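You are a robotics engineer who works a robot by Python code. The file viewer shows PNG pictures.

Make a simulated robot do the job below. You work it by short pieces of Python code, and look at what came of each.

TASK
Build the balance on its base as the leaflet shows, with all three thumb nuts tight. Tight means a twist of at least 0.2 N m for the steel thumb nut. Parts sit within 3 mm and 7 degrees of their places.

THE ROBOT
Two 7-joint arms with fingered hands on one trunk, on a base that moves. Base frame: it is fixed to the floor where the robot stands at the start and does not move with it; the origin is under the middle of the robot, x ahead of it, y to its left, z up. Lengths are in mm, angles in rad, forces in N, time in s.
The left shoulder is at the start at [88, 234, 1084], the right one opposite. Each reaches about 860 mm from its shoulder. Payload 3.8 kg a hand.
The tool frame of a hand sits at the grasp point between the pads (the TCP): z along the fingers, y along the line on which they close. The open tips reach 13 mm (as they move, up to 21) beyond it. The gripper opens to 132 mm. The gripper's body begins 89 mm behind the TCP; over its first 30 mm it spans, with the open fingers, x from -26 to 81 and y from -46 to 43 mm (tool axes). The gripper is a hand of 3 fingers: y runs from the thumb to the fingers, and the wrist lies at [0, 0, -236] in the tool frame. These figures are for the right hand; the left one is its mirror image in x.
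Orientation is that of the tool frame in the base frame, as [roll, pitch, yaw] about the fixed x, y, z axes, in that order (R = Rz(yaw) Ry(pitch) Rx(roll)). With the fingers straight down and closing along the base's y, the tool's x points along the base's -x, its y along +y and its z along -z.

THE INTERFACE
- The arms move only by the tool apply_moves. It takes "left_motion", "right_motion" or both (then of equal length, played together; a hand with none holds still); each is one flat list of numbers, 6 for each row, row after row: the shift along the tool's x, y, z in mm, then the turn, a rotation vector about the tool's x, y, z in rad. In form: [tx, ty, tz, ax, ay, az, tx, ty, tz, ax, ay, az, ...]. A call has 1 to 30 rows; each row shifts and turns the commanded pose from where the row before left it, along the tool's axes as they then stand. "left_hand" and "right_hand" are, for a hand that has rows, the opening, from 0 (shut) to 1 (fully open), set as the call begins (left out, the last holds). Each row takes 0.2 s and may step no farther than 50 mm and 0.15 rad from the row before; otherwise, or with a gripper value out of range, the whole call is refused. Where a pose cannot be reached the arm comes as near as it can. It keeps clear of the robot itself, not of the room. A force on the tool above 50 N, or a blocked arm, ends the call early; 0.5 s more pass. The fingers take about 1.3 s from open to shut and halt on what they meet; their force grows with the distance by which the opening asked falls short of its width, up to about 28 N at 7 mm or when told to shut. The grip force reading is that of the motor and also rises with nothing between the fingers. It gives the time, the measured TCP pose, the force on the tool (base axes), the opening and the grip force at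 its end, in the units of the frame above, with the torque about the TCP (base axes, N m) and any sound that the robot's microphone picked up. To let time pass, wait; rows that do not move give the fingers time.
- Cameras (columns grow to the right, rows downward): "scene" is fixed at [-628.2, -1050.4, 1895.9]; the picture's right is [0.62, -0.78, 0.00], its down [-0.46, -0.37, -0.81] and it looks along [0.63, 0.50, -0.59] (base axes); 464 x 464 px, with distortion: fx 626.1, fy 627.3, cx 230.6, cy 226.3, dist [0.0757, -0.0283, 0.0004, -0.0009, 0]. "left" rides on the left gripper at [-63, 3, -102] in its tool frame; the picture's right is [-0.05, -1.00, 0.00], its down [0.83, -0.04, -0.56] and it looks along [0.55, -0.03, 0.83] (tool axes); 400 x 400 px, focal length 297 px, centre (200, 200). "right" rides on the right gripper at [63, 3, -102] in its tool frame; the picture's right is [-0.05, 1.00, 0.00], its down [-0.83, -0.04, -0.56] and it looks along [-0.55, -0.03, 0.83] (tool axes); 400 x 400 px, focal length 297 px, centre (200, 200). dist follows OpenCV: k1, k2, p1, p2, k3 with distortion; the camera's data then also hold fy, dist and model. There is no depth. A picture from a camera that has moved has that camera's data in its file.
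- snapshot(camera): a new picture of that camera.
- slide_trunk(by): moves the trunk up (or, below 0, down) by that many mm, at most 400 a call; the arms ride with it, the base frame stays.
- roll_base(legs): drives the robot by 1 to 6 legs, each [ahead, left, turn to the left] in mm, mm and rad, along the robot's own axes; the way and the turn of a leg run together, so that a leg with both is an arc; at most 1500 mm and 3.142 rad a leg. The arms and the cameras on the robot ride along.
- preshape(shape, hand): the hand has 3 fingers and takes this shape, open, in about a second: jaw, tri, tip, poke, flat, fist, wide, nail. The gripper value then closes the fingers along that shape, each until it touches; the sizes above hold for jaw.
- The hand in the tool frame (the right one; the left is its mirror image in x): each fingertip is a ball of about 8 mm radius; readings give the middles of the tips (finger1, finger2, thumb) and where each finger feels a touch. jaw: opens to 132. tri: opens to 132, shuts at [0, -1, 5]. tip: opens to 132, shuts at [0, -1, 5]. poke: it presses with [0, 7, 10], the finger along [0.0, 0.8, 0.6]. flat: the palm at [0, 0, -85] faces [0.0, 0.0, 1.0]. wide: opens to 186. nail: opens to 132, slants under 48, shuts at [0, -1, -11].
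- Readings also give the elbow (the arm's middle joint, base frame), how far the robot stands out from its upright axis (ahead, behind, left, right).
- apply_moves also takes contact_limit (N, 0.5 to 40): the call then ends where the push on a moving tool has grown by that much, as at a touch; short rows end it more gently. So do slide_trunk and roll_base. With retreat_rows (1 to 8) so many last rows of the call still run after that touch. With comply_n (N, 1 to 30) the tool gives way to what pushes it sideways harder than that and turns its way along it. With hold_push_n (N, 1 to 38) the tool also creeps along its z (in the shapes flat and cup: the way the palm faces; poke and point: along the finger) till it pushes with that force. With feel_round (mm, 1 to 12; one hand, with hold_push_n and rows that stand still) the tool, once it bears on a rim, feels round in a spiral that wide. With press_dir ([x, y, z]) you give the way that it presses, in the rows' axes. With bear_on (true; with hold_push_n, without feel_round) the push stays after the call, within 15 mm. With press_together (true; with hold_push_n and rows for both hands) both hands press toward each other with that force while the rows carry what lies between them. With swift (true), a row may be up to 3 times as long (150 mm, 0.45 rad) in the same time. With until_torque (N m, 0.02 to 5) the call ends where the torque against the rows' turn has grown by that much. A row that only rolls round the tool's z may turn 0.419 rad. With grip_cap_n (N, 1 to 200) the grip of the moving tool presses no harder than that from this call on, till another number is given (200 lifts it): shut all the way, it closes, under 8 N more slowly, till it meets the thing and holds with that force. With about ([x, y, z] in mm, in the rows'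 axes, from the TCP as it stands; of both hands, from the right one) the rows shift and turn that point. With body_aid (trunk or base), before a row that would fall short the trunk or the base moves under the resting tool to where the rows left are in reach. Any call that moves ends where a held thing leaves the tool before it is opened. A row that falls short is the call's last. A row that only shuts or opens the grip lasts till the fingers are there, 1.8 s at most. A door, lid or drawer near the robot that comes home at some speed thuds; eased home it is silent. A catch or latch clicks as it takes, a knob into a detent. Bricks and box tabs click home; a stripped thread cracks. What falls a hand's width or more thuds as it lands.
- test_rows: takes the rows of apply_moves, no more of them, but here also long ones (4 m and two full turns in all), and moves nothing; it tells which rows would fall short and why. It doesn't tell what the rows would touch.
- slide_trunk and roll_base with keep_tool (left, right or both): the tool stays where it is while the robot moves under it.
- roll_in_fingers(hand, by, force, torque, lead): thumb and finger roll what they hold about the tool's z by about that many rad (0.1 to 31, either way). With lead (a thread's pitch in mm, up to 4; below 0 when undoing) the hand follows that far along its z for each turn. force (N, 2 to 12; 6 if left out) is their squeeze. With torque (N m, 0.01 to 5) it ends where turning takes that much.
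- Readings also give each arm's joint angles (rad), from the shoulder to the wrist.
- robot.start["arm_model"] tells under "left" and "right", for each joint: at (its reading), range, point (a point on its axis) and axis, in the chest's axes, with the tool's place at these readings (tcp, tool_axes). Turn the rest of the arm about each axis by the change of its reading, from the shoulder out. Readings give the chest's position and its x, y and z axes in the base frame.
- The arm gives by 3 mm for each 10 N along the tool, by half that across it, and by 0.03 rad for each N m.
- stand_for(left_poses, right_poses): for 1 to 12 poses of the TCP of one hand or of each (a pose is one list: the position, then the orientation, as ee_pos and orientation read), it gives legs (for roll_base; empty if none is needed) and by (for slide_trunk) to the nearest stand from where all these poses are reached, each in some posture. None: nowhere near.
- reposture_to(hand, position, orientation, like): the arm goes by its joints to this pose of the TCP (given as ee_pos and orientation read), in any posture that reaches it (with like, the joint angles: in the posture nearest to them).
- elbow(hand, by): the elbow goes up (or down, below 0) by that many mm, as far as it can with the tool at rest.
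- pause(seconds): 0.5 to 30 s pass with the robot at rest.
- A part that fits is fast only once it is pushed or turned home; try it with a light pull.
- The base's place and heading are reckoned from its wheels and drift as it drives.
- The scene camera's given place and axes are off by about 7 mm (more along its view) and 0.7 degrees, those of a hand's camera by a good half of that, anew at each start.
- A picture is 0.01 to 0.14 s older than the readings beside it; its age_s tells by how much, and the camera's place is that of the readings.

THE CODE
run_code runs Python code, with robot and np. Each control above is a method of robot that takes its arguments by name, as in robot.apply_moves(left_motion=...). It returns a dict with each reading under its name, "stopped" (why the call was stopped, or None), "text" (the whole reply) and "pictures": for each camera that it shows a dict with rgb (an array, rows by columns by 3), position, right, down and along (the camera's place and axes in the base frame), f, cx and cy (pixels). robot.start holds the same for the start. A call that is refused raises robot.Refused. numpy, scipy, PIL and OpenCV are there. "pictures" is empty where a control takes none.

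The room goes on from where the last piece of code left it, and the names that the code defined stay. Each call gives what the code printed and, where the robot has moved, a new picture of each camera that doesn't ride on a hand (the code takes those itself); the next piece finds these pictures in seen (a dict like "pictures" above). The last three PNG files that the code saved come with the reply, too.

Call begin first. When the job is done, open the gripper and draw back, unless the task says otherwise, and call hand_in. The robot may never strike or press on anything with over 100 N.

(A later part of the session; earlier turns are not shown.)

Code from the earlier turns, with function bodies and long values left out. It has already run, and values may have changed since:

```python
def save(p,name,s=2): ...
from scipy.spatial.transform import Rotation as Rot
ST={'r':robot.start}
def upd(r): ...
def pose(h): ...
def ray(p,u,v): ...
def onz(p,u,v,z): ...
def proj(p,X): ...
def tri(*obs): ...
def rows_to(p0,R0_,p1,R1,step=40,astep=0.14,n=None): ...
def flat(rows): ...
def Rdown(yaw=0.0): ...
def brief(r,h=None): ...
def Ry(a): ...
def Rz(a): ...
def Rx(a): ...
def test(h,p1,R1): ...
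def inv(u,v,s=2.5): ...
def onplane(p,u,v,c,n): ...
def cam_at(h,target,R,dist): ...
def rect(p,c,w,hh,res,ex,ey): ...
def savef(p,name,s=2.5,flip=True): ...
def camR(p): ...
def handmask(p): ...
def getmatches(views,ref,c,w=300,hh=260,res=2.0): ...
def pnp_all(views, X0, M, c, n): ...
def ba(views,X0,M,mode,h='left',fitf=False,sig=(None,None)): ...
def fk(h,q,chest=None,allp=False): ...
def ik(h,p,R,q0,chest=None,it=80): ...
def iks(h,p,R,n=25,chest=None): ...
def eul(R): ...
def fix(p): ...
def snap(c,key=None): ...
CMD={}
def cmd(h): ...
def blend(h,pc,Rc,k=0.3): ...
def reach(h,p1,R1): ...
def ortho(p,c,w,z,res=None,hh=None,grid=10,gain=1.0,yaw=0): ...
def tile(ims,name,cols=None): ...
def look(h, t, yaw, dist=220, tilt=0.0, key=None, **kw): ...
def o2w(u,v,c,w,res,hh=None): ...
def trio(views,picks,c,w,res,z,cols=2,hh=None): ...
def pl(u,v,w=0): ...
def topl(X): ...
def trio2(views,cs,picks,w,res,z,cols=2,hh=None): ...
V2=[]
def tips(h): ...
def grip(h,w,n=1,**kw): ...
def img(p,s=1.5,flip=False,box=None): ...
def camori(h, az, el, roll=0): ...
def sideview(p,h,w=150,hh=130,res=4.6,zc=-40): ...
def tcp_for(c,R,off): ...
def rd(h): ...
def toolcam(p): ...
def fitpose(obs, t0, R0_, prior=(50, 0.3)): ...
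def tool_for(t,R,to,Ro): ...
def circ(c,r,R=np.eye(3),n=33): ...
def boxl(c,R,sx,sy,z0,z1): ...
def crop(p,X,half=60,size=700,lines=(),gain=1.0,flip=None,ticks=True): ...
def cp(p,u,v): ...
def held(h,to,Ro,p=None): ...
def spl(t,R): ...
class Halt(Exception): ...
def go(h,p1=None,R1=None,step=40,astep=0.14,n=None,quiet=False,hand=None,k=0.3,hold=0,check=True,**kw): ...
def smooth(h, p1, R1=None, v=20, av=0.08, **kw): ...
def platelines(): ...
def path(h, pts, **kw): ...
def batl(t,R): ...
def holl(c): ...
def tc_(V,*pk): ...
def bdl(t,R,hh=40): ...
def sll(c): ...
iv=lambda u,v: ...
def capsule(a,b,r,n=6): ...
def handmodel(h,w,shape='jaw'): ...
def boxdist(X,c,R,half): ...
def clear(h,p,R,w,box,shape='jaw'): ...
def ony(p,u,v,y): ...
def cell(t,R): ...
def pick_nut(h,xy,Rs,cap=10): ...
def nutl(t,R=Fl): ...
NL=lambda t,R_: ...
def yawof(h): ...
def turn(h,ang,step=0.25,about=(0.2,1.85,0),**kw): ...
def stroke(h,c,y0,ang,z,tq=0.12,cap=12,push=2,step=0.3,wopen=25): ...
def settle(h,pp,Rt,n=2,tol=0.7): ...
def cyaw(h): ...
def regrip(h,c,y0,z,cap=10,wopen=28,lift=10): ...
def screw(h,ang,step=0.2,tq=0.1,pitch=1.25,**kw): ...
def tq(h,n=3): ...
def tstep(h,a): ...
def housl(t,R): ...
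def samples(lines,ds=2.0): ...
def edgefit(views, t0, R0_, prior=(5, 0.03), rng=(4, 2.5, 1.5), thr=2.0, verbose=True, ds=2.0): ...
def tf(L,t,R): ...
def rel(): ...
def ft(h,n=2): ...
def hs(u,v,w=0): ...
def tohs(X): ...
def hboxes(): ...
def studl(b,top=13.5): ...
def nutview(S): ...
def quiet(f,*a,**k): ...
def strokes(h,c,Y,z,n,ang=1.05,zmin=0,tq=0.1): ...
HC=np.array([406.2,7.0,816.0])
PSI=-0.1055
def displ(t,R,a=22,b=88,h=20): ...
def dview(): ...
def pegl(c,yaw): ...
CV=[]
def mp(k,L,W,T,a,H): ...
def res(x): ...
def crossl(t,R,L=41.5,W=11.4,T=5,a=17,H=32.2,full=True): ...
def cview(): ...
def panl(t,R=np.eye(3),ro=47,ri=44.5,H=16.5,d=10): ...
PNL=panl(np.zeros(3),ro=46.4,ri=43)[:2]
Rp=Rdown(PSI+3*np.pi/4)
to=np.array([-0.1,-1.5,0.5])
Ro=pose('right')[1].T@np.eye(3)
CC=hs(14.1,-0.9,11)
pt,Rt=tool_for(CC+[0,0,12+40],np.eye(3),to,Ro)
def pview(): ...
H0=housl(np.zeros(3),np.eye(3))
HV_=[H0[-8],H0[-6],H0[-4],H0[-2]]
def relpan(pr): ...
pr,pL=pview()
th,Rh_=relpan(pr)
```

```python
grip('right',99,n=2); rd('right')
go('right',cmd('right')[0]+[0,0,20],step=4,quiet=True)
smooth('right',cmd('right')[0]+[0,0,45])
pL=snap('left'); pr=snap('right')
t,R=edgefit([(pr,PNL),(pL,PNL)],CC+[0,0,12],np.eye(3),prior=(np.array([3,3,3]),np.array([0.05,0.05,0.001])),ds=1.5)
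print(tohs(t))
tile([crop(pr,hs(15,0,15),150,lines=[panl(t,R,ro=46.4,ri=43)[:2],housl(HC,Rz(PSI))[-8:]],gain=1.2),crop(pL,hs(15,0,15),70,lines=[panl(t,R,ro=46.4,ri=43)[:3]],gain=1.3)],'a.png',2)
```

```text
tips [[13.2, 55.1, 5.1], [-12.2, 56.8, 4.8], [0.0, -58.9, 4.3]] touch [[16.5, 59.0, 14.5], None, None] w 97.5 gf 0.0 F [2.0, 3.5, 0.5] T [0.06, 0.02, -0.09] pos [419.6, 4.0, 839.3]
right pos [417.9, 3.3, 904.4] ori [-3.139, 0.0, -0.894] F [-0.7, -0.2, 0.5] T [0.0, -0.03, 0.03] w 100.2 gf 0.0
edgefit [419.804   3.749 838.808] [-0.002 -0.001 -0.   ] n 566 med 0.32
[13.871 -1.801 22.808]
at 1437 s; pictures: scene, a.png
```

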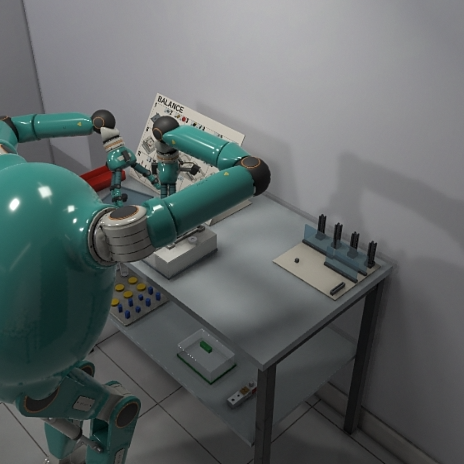

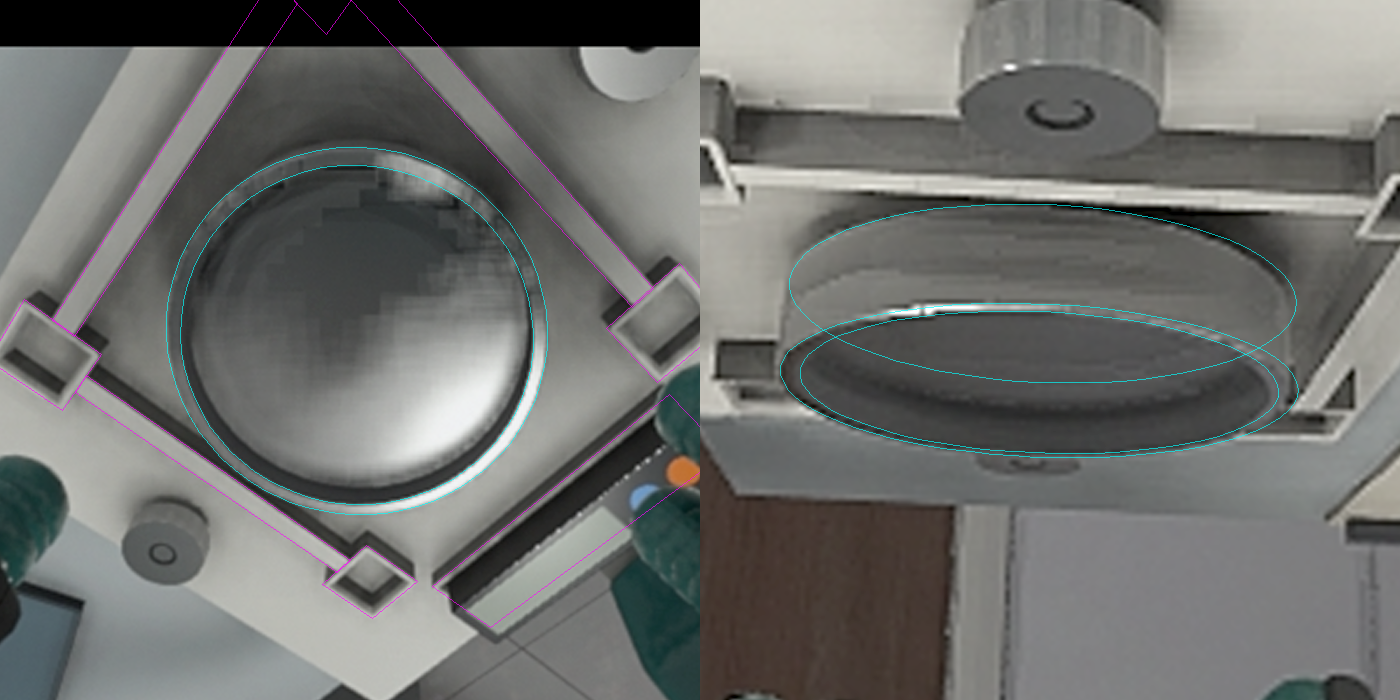

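```python
grip('right',132,n=1)
smooth('right',hs(15,0,120),Rdown(np.pi-0.1),av=0.12)
H3=look('right',hs(15,0,10),np.pi-0.1,dist=215,tilt=0.55)
th,Rh_=edgefit([(H3,H0[-8:-1])],HC,Rz(PSI),prior=(3,np.array([0.003,0.003,0.02])),ds=1)
t,R=edgefit([(H3,PNL)],th+Rh_@[14,-1.5,22.8],np.eye(3),prior=(np.array([3,3,0.3]),0.002),ds=1)
print('pan in housing',Rh_.T@(t-th))
crop(H3,[200,200],200,size=1100,lines=[tf(H0[-8:-1],th,Rh_),tf(PNL,t,R)]).save('a.png')
```

```text
right pos [420.9, 4.7, 934.5] ori [3.135, 0.0, -0.094] F [-0.3, -0.2, 0.4] T [0.01, 0.01, 0.0] w 131.1 gf 0.1
edgefit [406.018   6.55  817.623] [-0.001  0.002 -0.001] n 789 med 0.36
edgefit [419.191   3.424 839.105] [-0. -0. -0.] n 489 med 0.39
pan in housing [13.399 -1.732 21.5  ]
at 1441 s; pictures: scene, a.png
```

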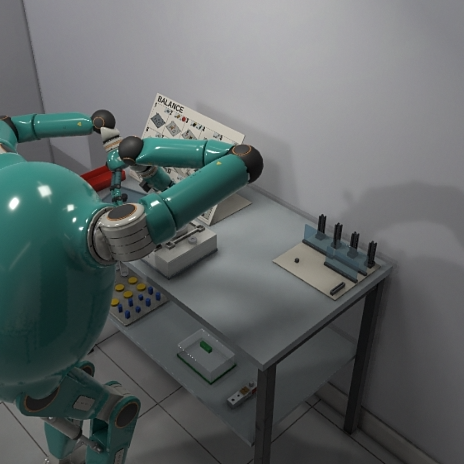

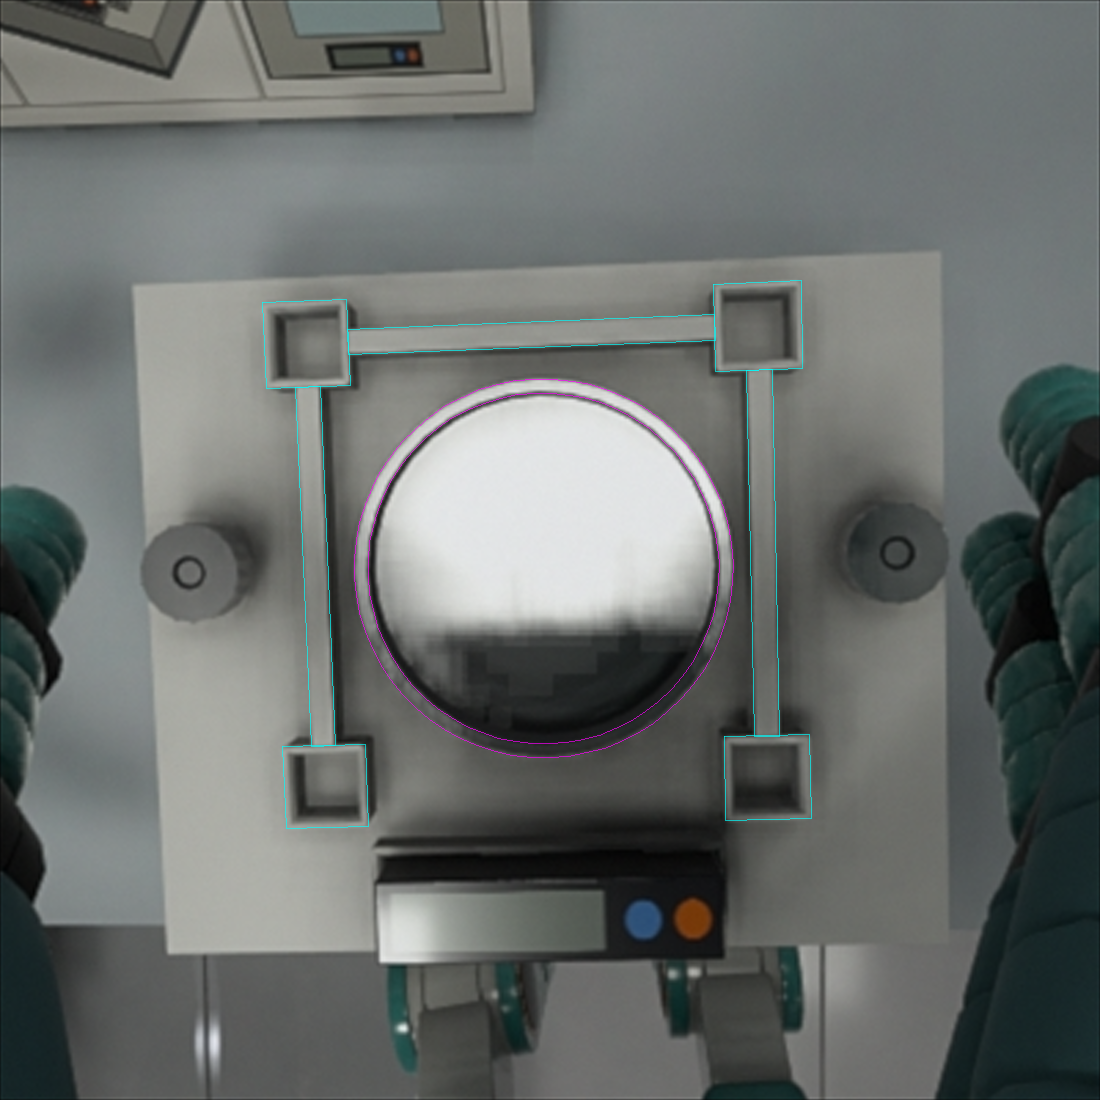

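```python
for uv_ in [(190,572),(898,552)]:
    u0,v0,s_,_=H3['crop']; X=onz(H3,u0+uv_[0]/s_,v0+uv_[1]/s_,th[2]+13.5); print('stud in housing',Rh_.T@(X-th))
PC_=hs(13.5,-1.7,22.8)
smooth('right',hs(15,0,100),Rdown(np.pi-0.3),av=0.12)
pp=tcp_for(PC_,Rp,[0,2.0,1.8])
smooth('right',pp+[0,0,30],Rp,av=0.12,right_hand=100/132)
settle('right',pp+[0,0,14],Rp)
r=go('right',cmd('right')[0]+[0,0,-14],step=2,contact_limit=1.5,k=0); rd('right')
def panrel():
    pr=snap('right')
    th,Rh_=edgefit([(pr,HV_)],HC,Rz(PSI),prior=(np.array([2,2,0.5]),np.array([0.002,0.002,0.004])),ds=1,verbose=False)
    t,R=edgefit([(pr,PNL)],th+Rh_@[14,-1,22.6],np.eye(3),prior=(np.array([3,3,0.3]),0.002),ds=1,verbose=False)
    print('pan in housing',Rh_.T@(t-th),'in tool',pr['tcpf'][1].T@(t-pr['tcpf'][0])); return pr
pr=panrel()
crop(pr,[200,200],200,size=900).save('a.png')
```

```text
stud in housing [15.064 89.631 13.596]
stud in housing [ 14.854 -90.637  13.446]
right pos [420.9, 5.9, 916.7] ori [3.141, -0.004, -0.295] F [0.5, 0.3, 0.1] T [0.02, 0.0, -0.03] w 131.1 gf 0.1
right pos [420.4, 5.1, 870.0] ori [3.14, -0.002, -0.894] F [0.1, -0.2, 0.4] T [-0.02, 0.01, -0.02] w 99.6 gf 0.0
settled [-0.501  0.655 -0.6  ]
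right pos [420.6, 6.4, 841.5] ori [3.138, -0.002, -0.894] F [-0.5, -0.4, -0.6] T [0.01, -0.01, 0.01] w 99.6 gf 0.2
tips [[12.5, 57.8, 6.3], [-12.2, 57.3, 5.3], [0.1, -59.2, 4.0]] touch None w 99.6 gf 0.2 F [-0.5, -0.4, -0.6] T [0.01, -0.01, 0.01] pos [420.6, 6.4, 841.5]
pan in housing [13.055 -1.562 23.327] in tool [0.704 2.287 1.381]
at 1448 s; pictures: scene, a.png
```

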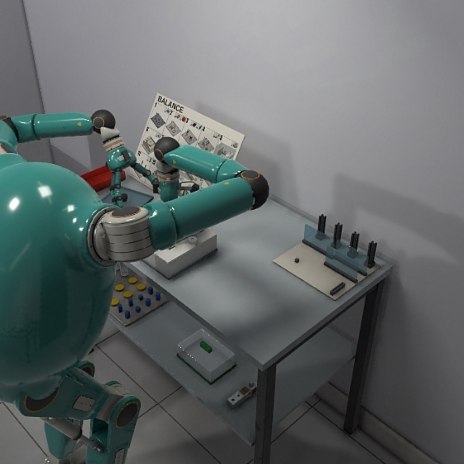

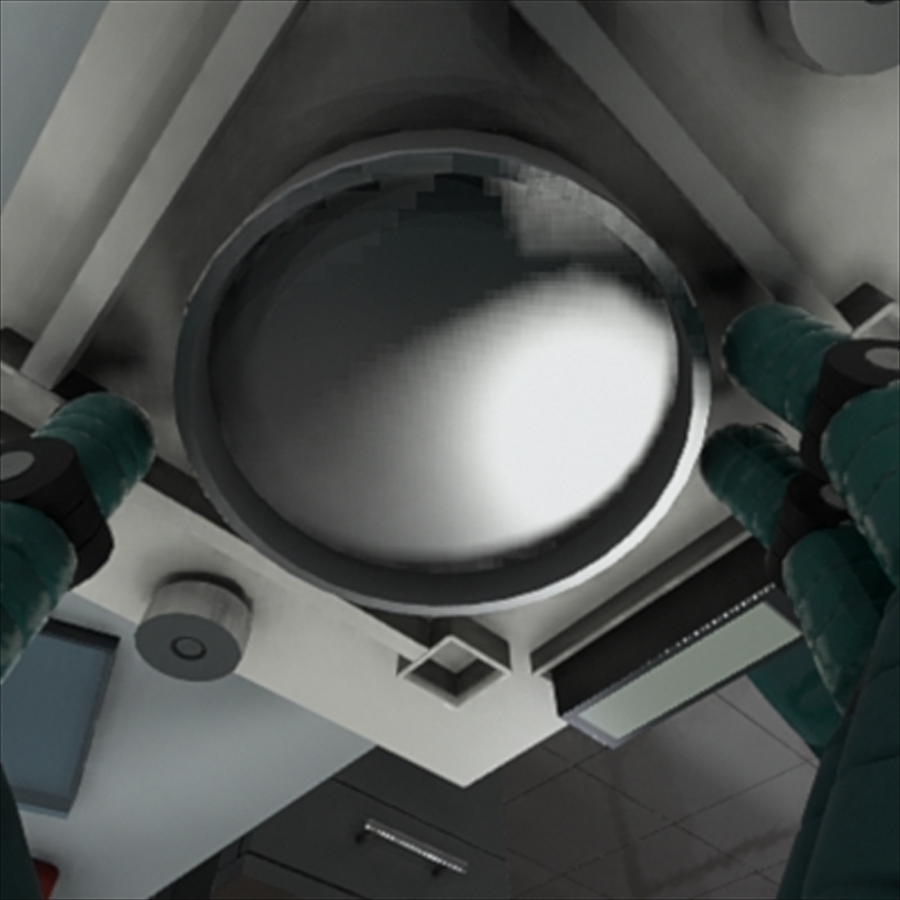

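```python
Rh=cmd('right')[1]
r=go('right',cmd('right')[0]+Rh@[0.5,-4.6,0],step=0.6,contact_limit=2,k=0); rd('right')
pr=panrel()
```

```text
right pos [424.8, 8.8, 840.6] ori [3.138, -0.002, -0.894] F [0.2, 0.1, 1.0] T [0.0, -0.01, 0.0] w 99.7 gf 0.1
tips [[12.5, 57.8, 6.3], [-12.2, 57.4, 5.7], [0.1, -59.2, 4.0]] touch None w 99.7 gf 0.1 F [0.2, 0.1, 1.0] T [0.0, -0.01, 0.0] pos [424.8, 8.8, 840.6]
pan in housing [13.617 -1.183 23.674] in tool [0.333 6.329 1.322]
at 1449 s; pictures: scene
```

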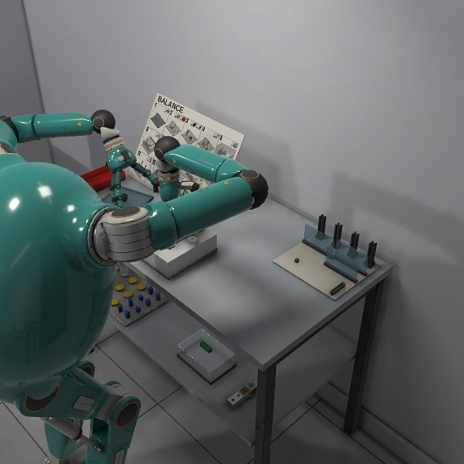

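```python
r=go('right',cmd('right')[0]+Rh@[0,-1.4,0],step=0.5,contact_limit=2,k=0); rd('right')
pr=panrel()
go('right',cmd('right')[0]+Rh@[0,4,-1],step=2,quiet=True)
go('right',cmd('right')[0]+[0,0,20],step=4,quiet=True)
smooth('right',hs(15,0,120),Rdown(np.pi-0.1),av=0.12,right_hand=1.0)
H3=look('right',hs(15,0,10),np.pi-0.1,dist=215,tilt=0.55)
th,Rh_=edgefit([(H3,H0[-8:-1])],HC,Rz(PSI),prior=(3,np.array([0.003,0.003,0.02])),ds=1)
t,R=edgefit([(H3,PNL)],th+Rh_@[14,-1.5,22.8],np.eye(3),prior=(np.array([3,3,0.3]),0.002),ds=1)
print('pan in housing',Rh_.T@(t-th))
pL=snap('left')
tile([crop(H3,[200,200],150,lines=[tf(H0[-8:-1],th,Rh_),tf(PNL,t,R)]),crop(pL,hs(15,0,15),70,lines=[panl(t,R,ro=46.4,ri=43)[:3]],gain=1.3)],'a.png')
```

```text
right pos [426.2, 9.0, 840.5] ori [3.138, -0.002, -0.894] F [-0.3, -0.2, -0.7] T [0.0, -0.03, -0.01] w 99.7 gf 0.1
tips [[12.5, 57.8, 6.3], [-11.8, 58.0, 5.1], [0.1, -59.2, 4.0]] touch None w 99.7 gf 0.1 F [-0.3, -0.2, -0.7] T [0.0, -0.03, -0.01] pos [426.2, 9.0, 840.5]
pan in housing [14.934 -0.009 23.938] in tool [0.36  6.676 1.431]
right pos [422.3, 5.7, 936.3] ori [-3.137, 0.004, -0.1] F [-0.5, 0.2, 0.8] T [-0.01, -0.01, -0.01] w 130.9 gf 0.1
edgefit [406.441   8.021 817.386] [-0.     0.001  0.   ] n 800 med 0.37
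edgefit [421.352   6.242 838.874] [-0. -0.  0.] n 493 med 0.37
pan in housing [14.993 -0.212 21.504]
at 1457 s; pictures: scene, a.png
```

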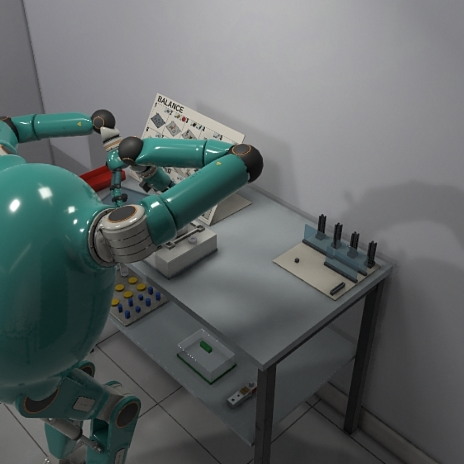

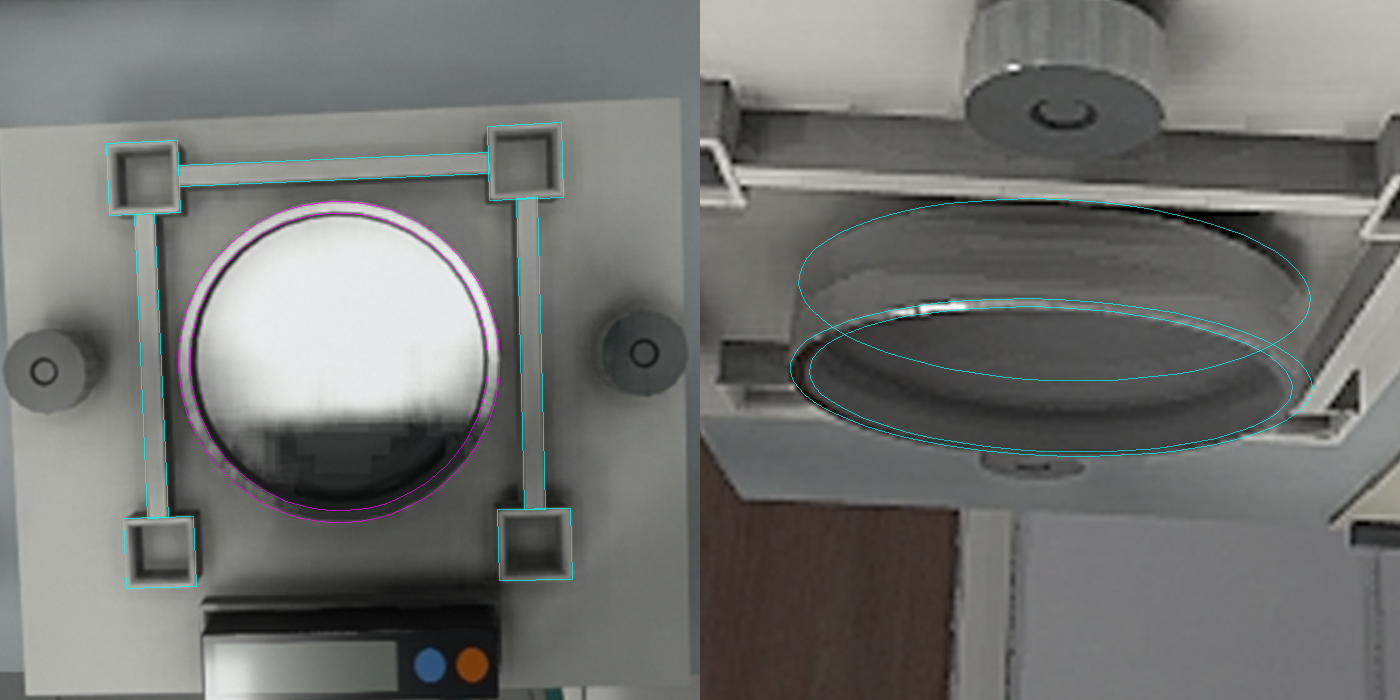

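```python
tile([crop(V2[0],[740,-400,800],110,gain=1.8),crop(V2[1],[740,-400,800],130,gain=1.8),crop(CV[4],[120,270],130,gain=1.8),crop(CV[0],[200,100],200,gain=1.5)],'a.png',2)
TV=[V2[0],V2[1],CV[4],CV[0]]
```

```text
at 1457 s; pictures: a.png
```

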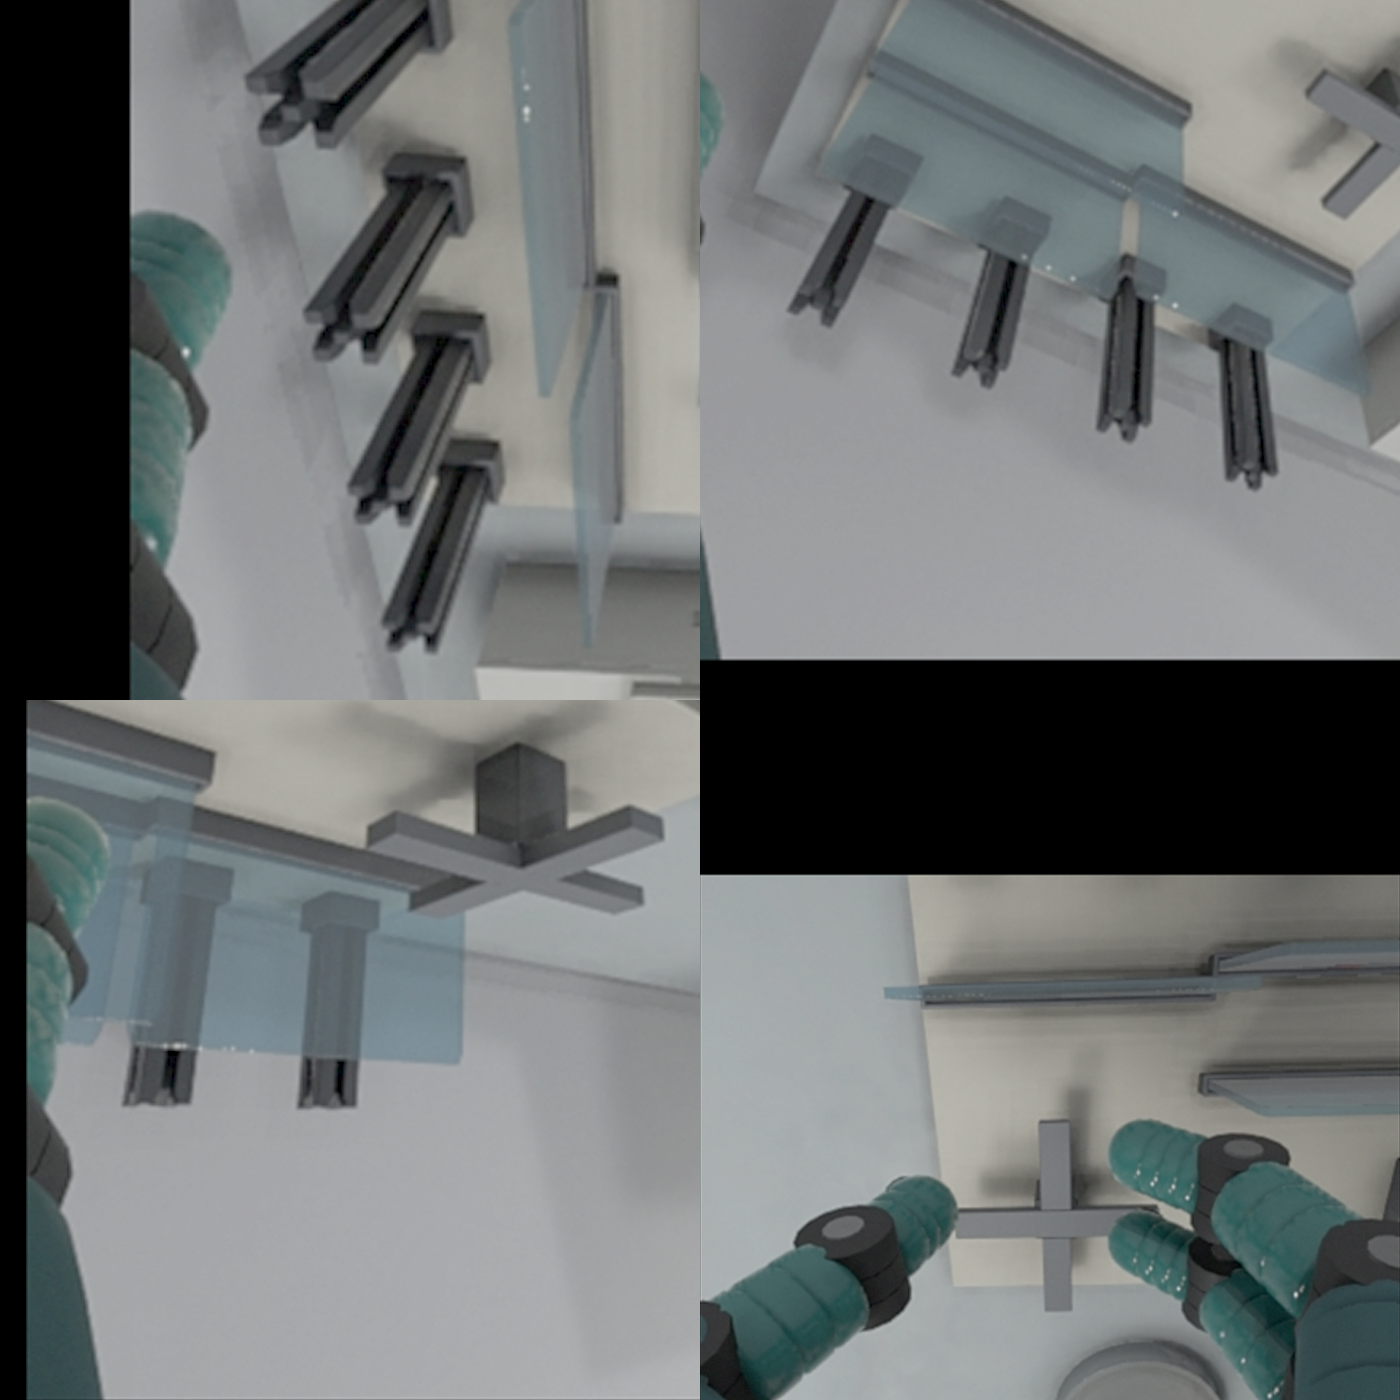

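```python
PT=[]
for a,b in [((292,108),(815,309)),((345,334),(981,371)),((385,503),(1124,426)),((415,635),(1251,475))]:
    X,e=tc_(TV,a,b); print(X,e); PT.append(X)
print('table corner',onz(TV[1],*cp(TV[1],757,190),750))
print('pane B top ends',tc_(TV,(590,648),(1368,446)),tc_(TV,(572,415),(1139,292)))
print('pane C top end',tc_(TV,(543,396),(1120,290)),tc_(TV,(510,30),(820,175)))
def ori(R): return list(Rot.from_matrix(R).as_euler('xyz'))
poses=[list(X+[0,0,dz])+ori(Rdown(np.pi/2-0.12)) for X in (PT[0],PT[3]) for dz in (-10,40)]+[list(hs(15+58*a,58*b,dz))+ori(Rdown(np.pi/2-0.1)) for a in (-1,1) for b in (-1,1) for dz in (60,130)]
r=robot.stand_for(right_poses=[[float(x) for x in p] for p in poses]); print(r['text'])
```

```text
[ 712.633 -490.628  835.54 ] [1.4, 1.4]
[ 720.043 -429.681  834.545] [1.3, 1.3]
[ 726.148 -370.271  835.326] [1.1, 1.1]
[ 732.578 -311.256  836.028] [0.7, 0.7]
table corner [ 756.917 -538.392  750.   ]
pane B top ends (array([ 680.258, -295.008,  840.76 ]), [8.8, 8.8]) (array([ 671.153, -389.321,  821.764]), [0.8, 0.8])
pane C top end (array([ 679.474, -393.164,  816.285]), [0.1, 0.1]) (array([ 664.86 , -502.494,  825.132]), [0.5, 0.5])
legs: [[75.0, -150.0, 0.0], [0.0, 0.0, 0.524]]
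by: 0.0
at 1457 s; pictures: scene
```

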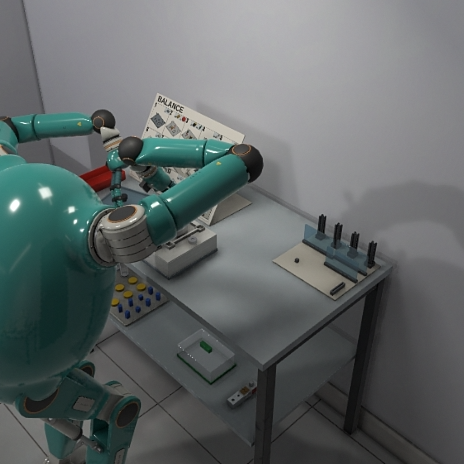

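```python
smooth('left',[400,236,930],camori('left',-np.pi/2+PSI,0.45))
ps=snap('scene')
R=camori('right',np.pi/2,1.15); pp=np.array([330,-330,900.]); 
smooth('right',[400,-200,930],Rdown(2.3),av=0.12,v=25)
print(reach('right',pp,R)); smooth('right',pp,R,av=0.12,v=25); K1=snap('right')
tile([crop(ps,[350,350],115,gain=1.3),crop(K1,[200,200],200,gain=1.5)],'a.png')
```

```text
left pos [398.7, 236.2, 929.6] ori [3.141, -0.53, -1.677] F [0.5, 0.4, -0.2] T [0.0, -0.03, 0.0] w 131.2 gf 0.0
right pos [399.4, -200.1, 931.2] ori [-3.136, -0.001, -0.841] F [0.5, 0.1, 0.9] T [-0.01, -0.02, -0.02] w 130.9 gf 0.1
(True, 'every row is in reach')
right pos [331.2, -329.7, 901.3] ori [-3.141, -0.171, -1.571] F [-0.1, 0.8, -0.3] T [0.05, 0.0, -0.03] w 130.9 gf 0.1
at 1464 s; pictures: scene, a.png
```

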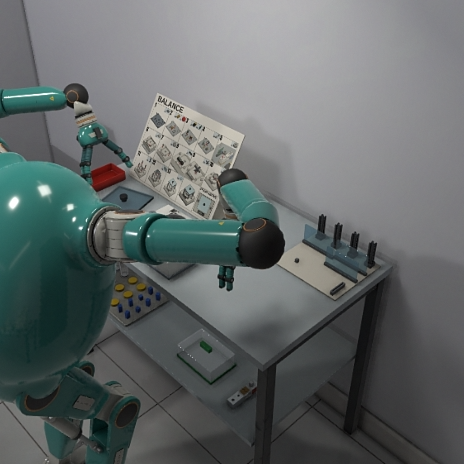

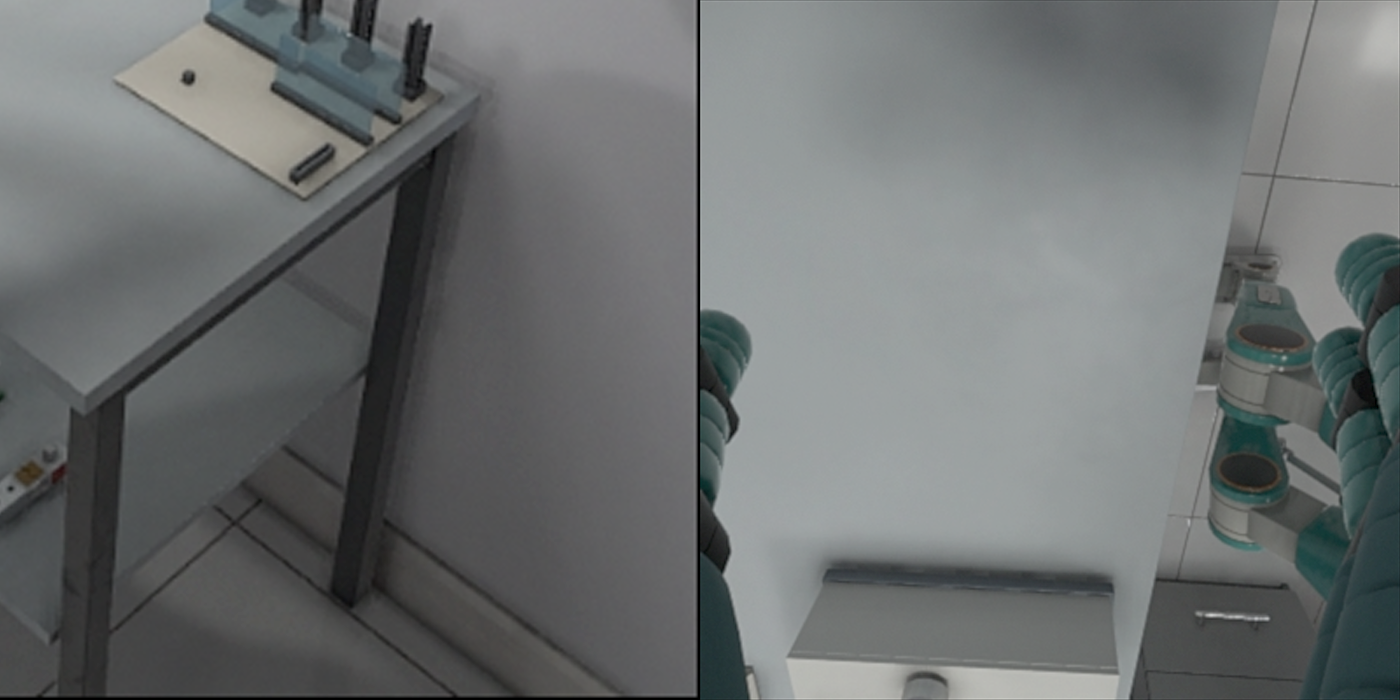

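```python
for uv in [(245,485),(375,592),(490,688),(352,606)]: print('floor',uv,onz(ps,*cp(ps,*uv),0))
for uv in [(481,92),(88,398),(0,338),(400,55)]: print('table',uv,onz(ps,*cp(ps,*uv),750))
for uv in [(1280,2),(1155,575)]: print('edge',onz(K1,*cp(K1,*uv),750))
# knees
print('knee rays',[onz(K1,*cp(K1,1222,350),z).round() for z in (300,400,500,600)])
u0,v0,s_,_=H3['crop']
crop(H3,[200,200],200,size=900,gain=1.5).save('a.png')
```

```text
floor (245, 485) [ 756.574 -349.756    0.   ]
floor (375, 592) [ 722.212 -547.505    0.   ]
floor (490, 688) [ 693.62  -705.389    0.   ]
floor (352, 606) [ 689.088 -536.206    0.   ]
table (481, 92) [ 729.152 -555.635  750.   ]
table (88, 398) [ 202.81  -487.715  750.   ]
table (0, 338) [ 208.731 -395.999  750.   ]
table (400, 55) [ 731.021 -470.527  750.   ]
edge [ 229.672 -414.535  750.   ]
edge [271.175 -90.887 750.   ]
knee rays [array([ 95., -46., 300.]), array([127., -93., 400.]), array([ 160., -139.,  500.]), array([ 192., -186.,  600.])]
at 1464 s; pictures: a.png
```

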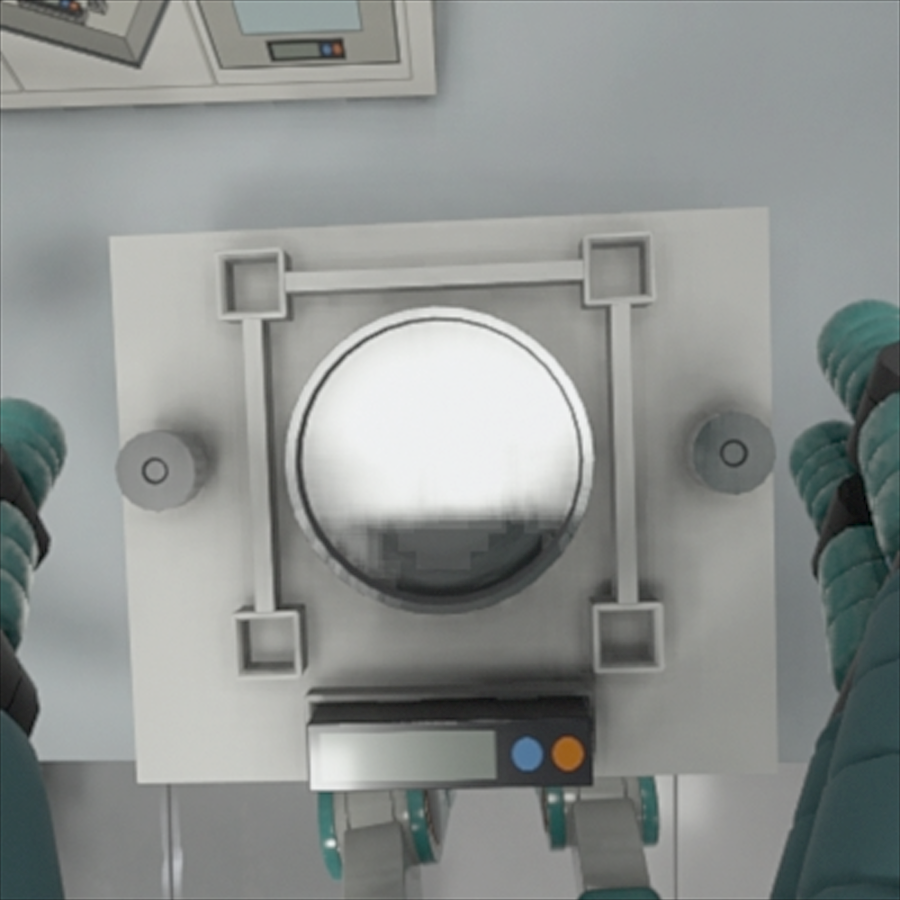

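```python
TY=-0.105
def chest_at(dx,dy,dth):
    r=ST['r']; c=np.array(r['chest position']); A=np.array(r['chest axes']).T; b=np.array([2,28,0.])
    return b+[dx,dy,0]+Rz(dth)@(c-b),Rz(dth)@A
q0=np.array(ST['r']['right_joint angles']); print(q0,ST['r']['chest position'])
Rpost=Rdown(TY)@Ry(-0.25); print(Rpost[:,2])
for st in [(0,0,0),(40,-60,0),(60,-40,0),(70,0,0),(50,-100,0)]:
    ch=chest_at(*st); out=[]
    for p_,R_,qq in [(PT[0]+[0,0,-5],Rpost,[1.5,1.3,-1.2,1.0,-1.3,1.3,2.4]),(PT[0]+[0,0,90],Rpost,[1.5,1.3,-1.2,1.0,-1.3,1.3,2.4]),(PT[3]+[0,0,-5],Rpost,[1.5,1.3,-1.2,1.0,-1.3,1.3,2.4]),(hs(-43,-58,75),Rz(np.pi/2)@Rpost,q0),(hs(73,58,100),Rz(np.pi/2)@Rpost,q0),(hs(-43,-58,75),Rz(np.pi)@Rpost,q0)]:
        q,e,m,el=ik('right',p_,R_,qq,ch); out.append('e%.0f m%.2f q4 %.2f q7 %.2f'%(e,m,q[3],q[6]))
    print(st,out)
```

```text
[ 1.637  1.923 -1.134  2.454 -1.442  1.52   0.962] [38.2, 29.3, 1088.0]
[ 0.246 -0.026 -0.969]
(0, 0, 0) ['e17 m0.01 q4 0.05 q7 1.23', 'e19 m0.02 q4 0.05 q7 1.25', 'e0 m0.70 q4 0.74 q7 1.91', 'e0 m0.14 q4 2.38 q7 1.74', 'e0 m0.69 q4 1.73 q7 1.48', 'e0 m0.43 q4 2.08 q7 0.01']
(40, -60, 0) ['e0 m0.80 q4 0.98 q7 1.81', 'e0 m0.64 q4 0.96 q7 1.79', 'e0 m0.76 q4 1.15 q7 2.24', 'e0 m0.11 q4 2.40 q7 2.02', 'e0 m0.70 q4 1.75 q7 1.66', 'e0 m0.42 q4 2.10 q7 0.22']
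(60, -40, 0) ['e0 m0.81 q4 1.06 q7 1.81', 'e0 m0.65 q4 1.05 q7 1.79', 'e0 m0.74 q4 1.27 q7 2.26', 'e0 m0.01 q4 2.50 q7 2.06', 'e0 m0.64 q4 1.87 q7 1.71', 'e0 m0.31 q4 2.20 q7 0.27']
(70, 0, 0) ['e0 m0.82 q4 0.99 q7 1.69', 'e0 m0.64 q4 0.97 q7 1.67', 'e0 m0.78 q4 1.29 q7 2.20', 'e39 m0.00 q4 2.51 q7 2.00', 'e0 m0.52 q4 2.00 q7 1.72', 'e0 m0.20 q4 2.32 q7 0.25']
(50, -100, 0) ['e0 m0.81 q4 1.16 q7 1.97', 'e0 m0.65 q4 1.14 q7 1.94', 'e0 m0.65 q4 1.22 q7 2.35', 'e0 m0.17 q4 2.34 q7 2.11', 'e0 m0.70 q4 1.66 q7 1.70', 'e0 m0.49 q4 2.03 q7 0.28']
at 1464 s; pictures: none, as the robot has not moved
```

```python
smooth('right',[430,-200,940],Rdown(2.3),av=0.12,v=25)
r=upd(robot.roll_base(legs=[[40,-80,0]])); CMD.clear(); print(r['text'][:300]); print(r.get('stopped'),r['chest position'])
smooth('right',hs(15,0,130),Rdown(np.pi-0.1),av=0.12,v=25)
H3=look('right',hs(15,0,10),np.pi-0.1,dist=235,tilt=0.45)
th,Rh_=edgefit([(H3,H0[-8:-1])],HC,Rz(PSI),prior=(3,np.array([0.003,0.003,0.02])),ds=1)
crop(H3,[200,200],200,size=800,lines=[tf(H0[-8:-1],th,Rh_)]).save('a.png')
```

```text
right pos [429.3, -201.5, 939.0] ori [3.137, 0.0, -0.841] F [-0.9, -0.5, 0.7] T [0.04, 0.0, -0.01] w 130.9 gf 0.1
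clock: 1468.4
left_ee_pos: [440.1, 156.7, 929.8]
left_orientation: [3.139, -0.53, -1.675]
left_force: [0.3, 0.3, 0.8]
left_torque: [0.03, 0.01, 0.0]
left_grip_width: 131.2
left_grip_force: 0.0
left_shape: jaw
left_fingertips: [[-12.4, 73.6, 4.5], [11.9, 73.2, 4.6], [-0.5, -74.2, 4.2]]
left_joint ang
None [79.7, -50.8, 1081.7]
right pos [420.1, 5.6, 946.3] ori [3.138, -0.005, -0.101] F [0.2, 0.2, 0.5] T [-0.05, -0.02, 0.02] w 130.9 gf 0.0
edgefit [407.572   5.972 817.362] [0.    0.    0.002] n 849 med 0.32
at 1474 s; pictures: scene, a.png
```

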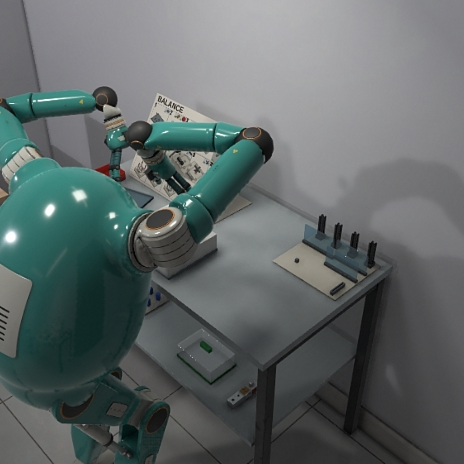

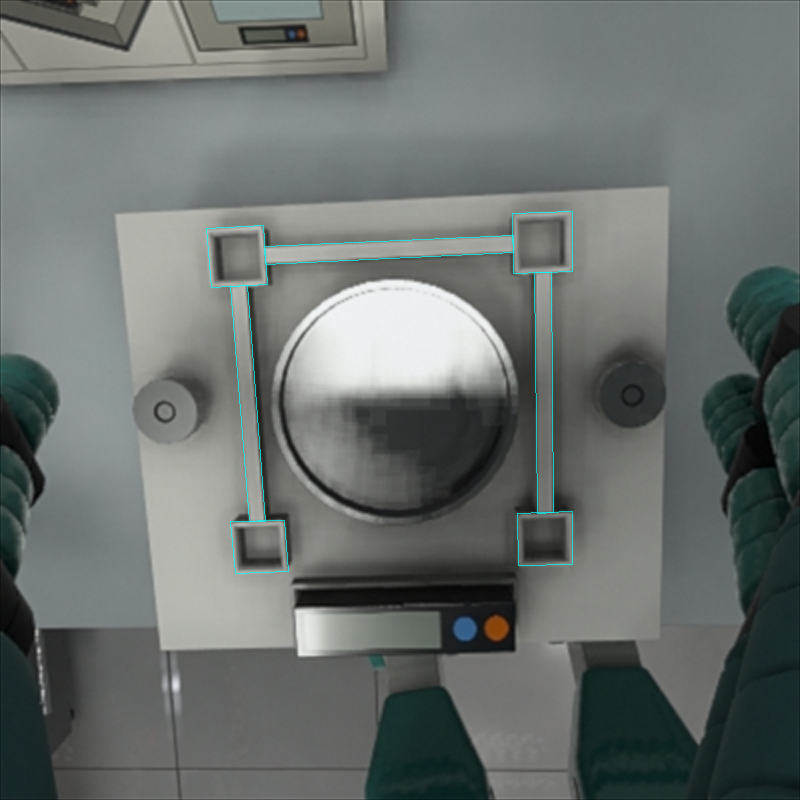

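```python
HC=np.array([406.9,6.4,816.3]); PSI=-0.1045
smooth('right',[520,-250,940],Rdown(1.6),av=0.12,v=30,right_hand=60/132)
smooth('right',PT[3]+[-60,0,70],Rpost,av=0.12,v=25)
print(ST['r']['right_joint angles'])
QV=[]
for i,d in [(3,[-20,0,45]),(2,[-5,-30,45]),(1,[-20,-30,45])]:
    smooth('right',PT[i]+d,Rpost,v=15); QV.append(snap('right'))
print(ST['r']['right_joint angles'])
tile([crop(v,[200,200],200,gain=1.8) for v in QV]+[crop(QV[0],PT[3],40,gain=2.2)],'a.png',2)
```

```text
right pos [520.4, -251.2, 940.3] ori [3.14, -0.004, -1.541] F [0.5, -0.7, 0.3] T [0.01, 0.0, 0.02] w 59.8 gf 0.1
right pos [671.9, -310.2, 906.0] ori [3.138, 0.247, 3.04] F [-0.4, -0.1, 0.5] T [-0.01, 0.01, -0.01] w 59.8 gf 0.1
[1.881, 1.192, -1.279, 1.51, -1.641, 1.415, 2.429]
right pos [713.0, -311.3, 880.7] ori [-3.14, 0.251, 3.035] F [-0.7, -0.2, -0.6] T [-0.03, -0.02, 0.05] w 59.8 gf 0.1
right pos [722.2, -399.8, 879.9] ori [-3.14, 0.251, 3.034] F [-0.7, -0.3, 0.4] T [0.01, -0.02, 0.02] w 59.8 gf 0.1
right pos [699.9, -457.8, 879.4] ori [-3.139, 0.251, 3.036] F [-1.3, 0.3, -0.5] T [-0.01, -0.03, -0.02] w 59.8 gf 0.1
[1.749, 1.295, -1.237, 1.211, -1.59, 1.323, 2.012]
at 1489 s; pictures: scene, a.png
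```

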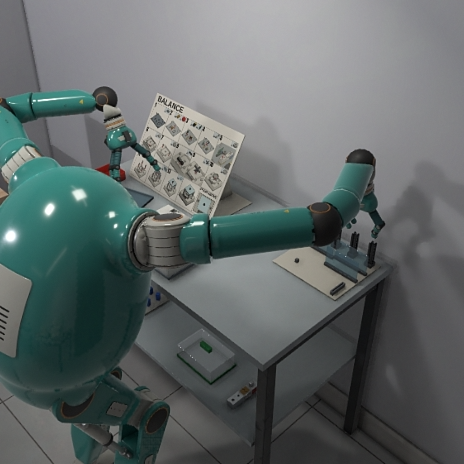

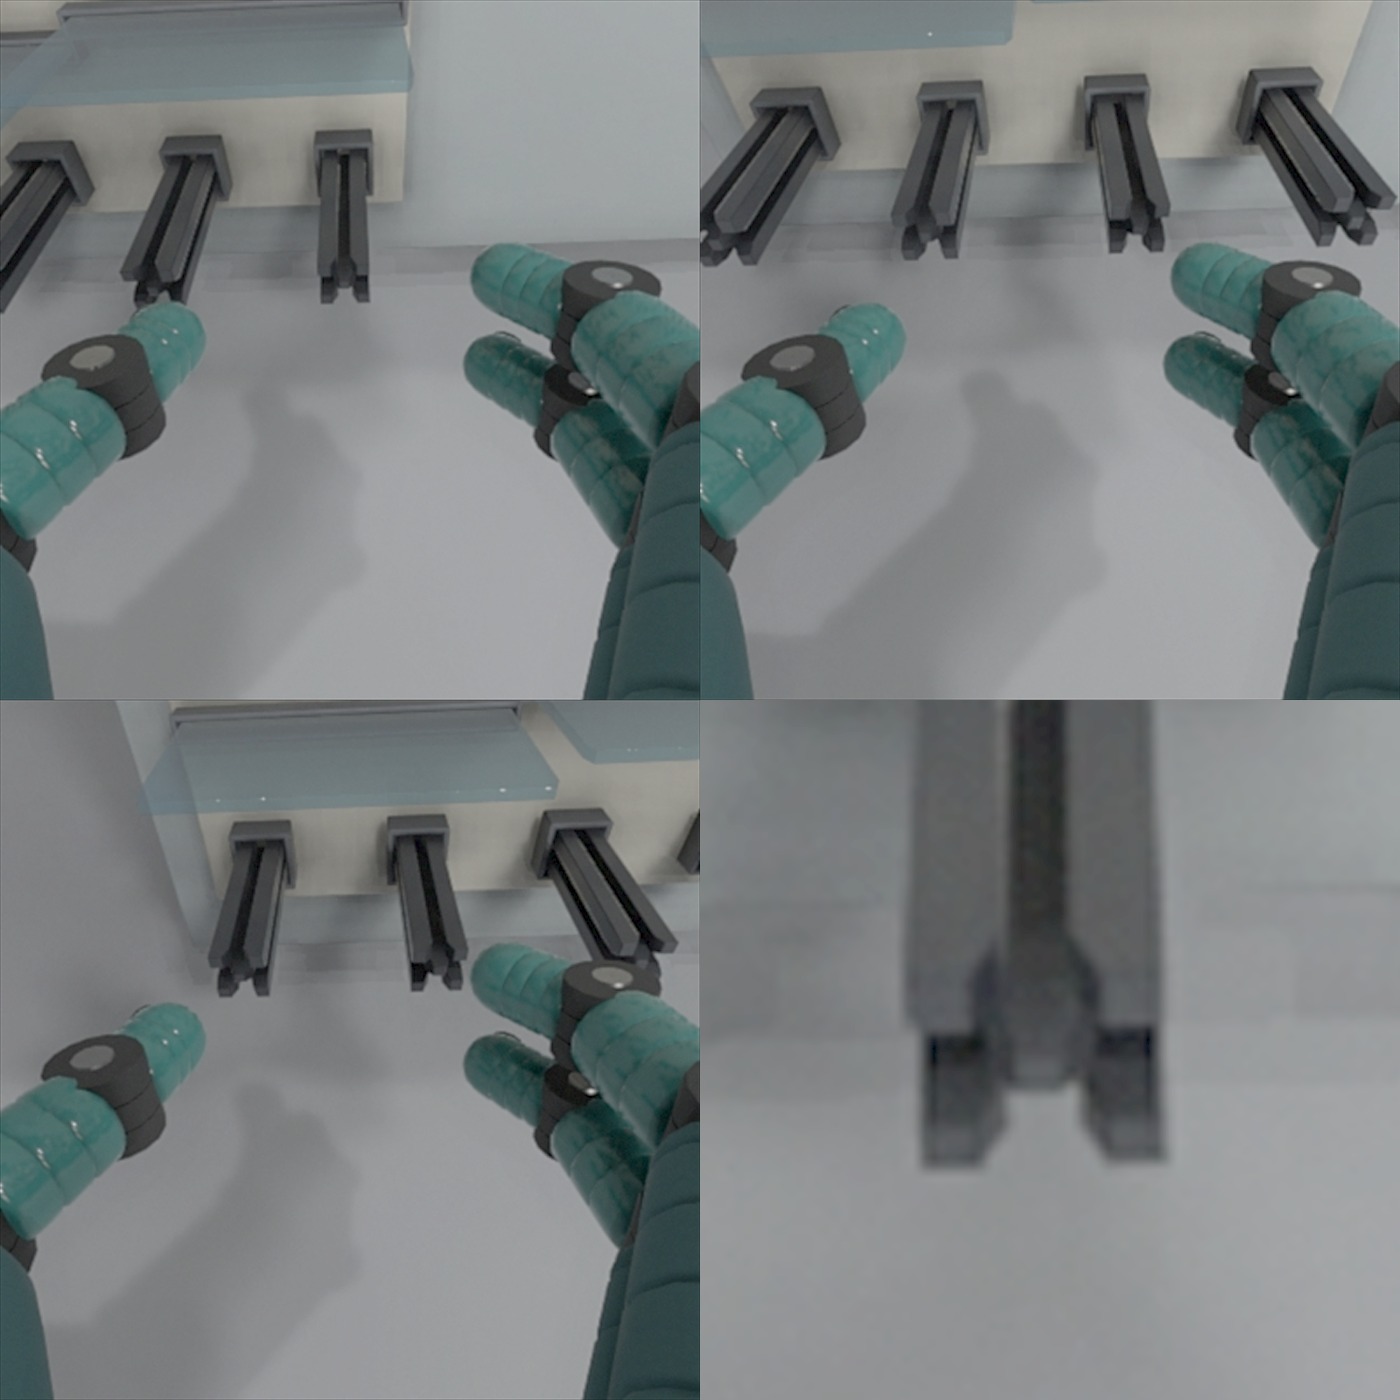

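```python
def postl(t,R,a=16,L=80): return boxl(t,R,a,a,-L,0)
def sockl(b,R): return boxl(b,R,22,22,0,9.5)
Ls=[sum([postl(X,Rz(TY)) for X in PT],[])]
tile([crop(QV[0],PT[3]-[0,0,30],60,gain=2,lines=Ls),crop(QV[1],PT[2]-[0,0,30],60,gain=2,lines=Ls),crop(QV[1],PT[3]-[0,0,30],60,gain=2,lines=Ls),crop(QV[2],PT[0]-[0,0,30],60,gain=2,lines=Ls)],'a.png',2)
```

```text
at 1489 s; pictures: a.png
```

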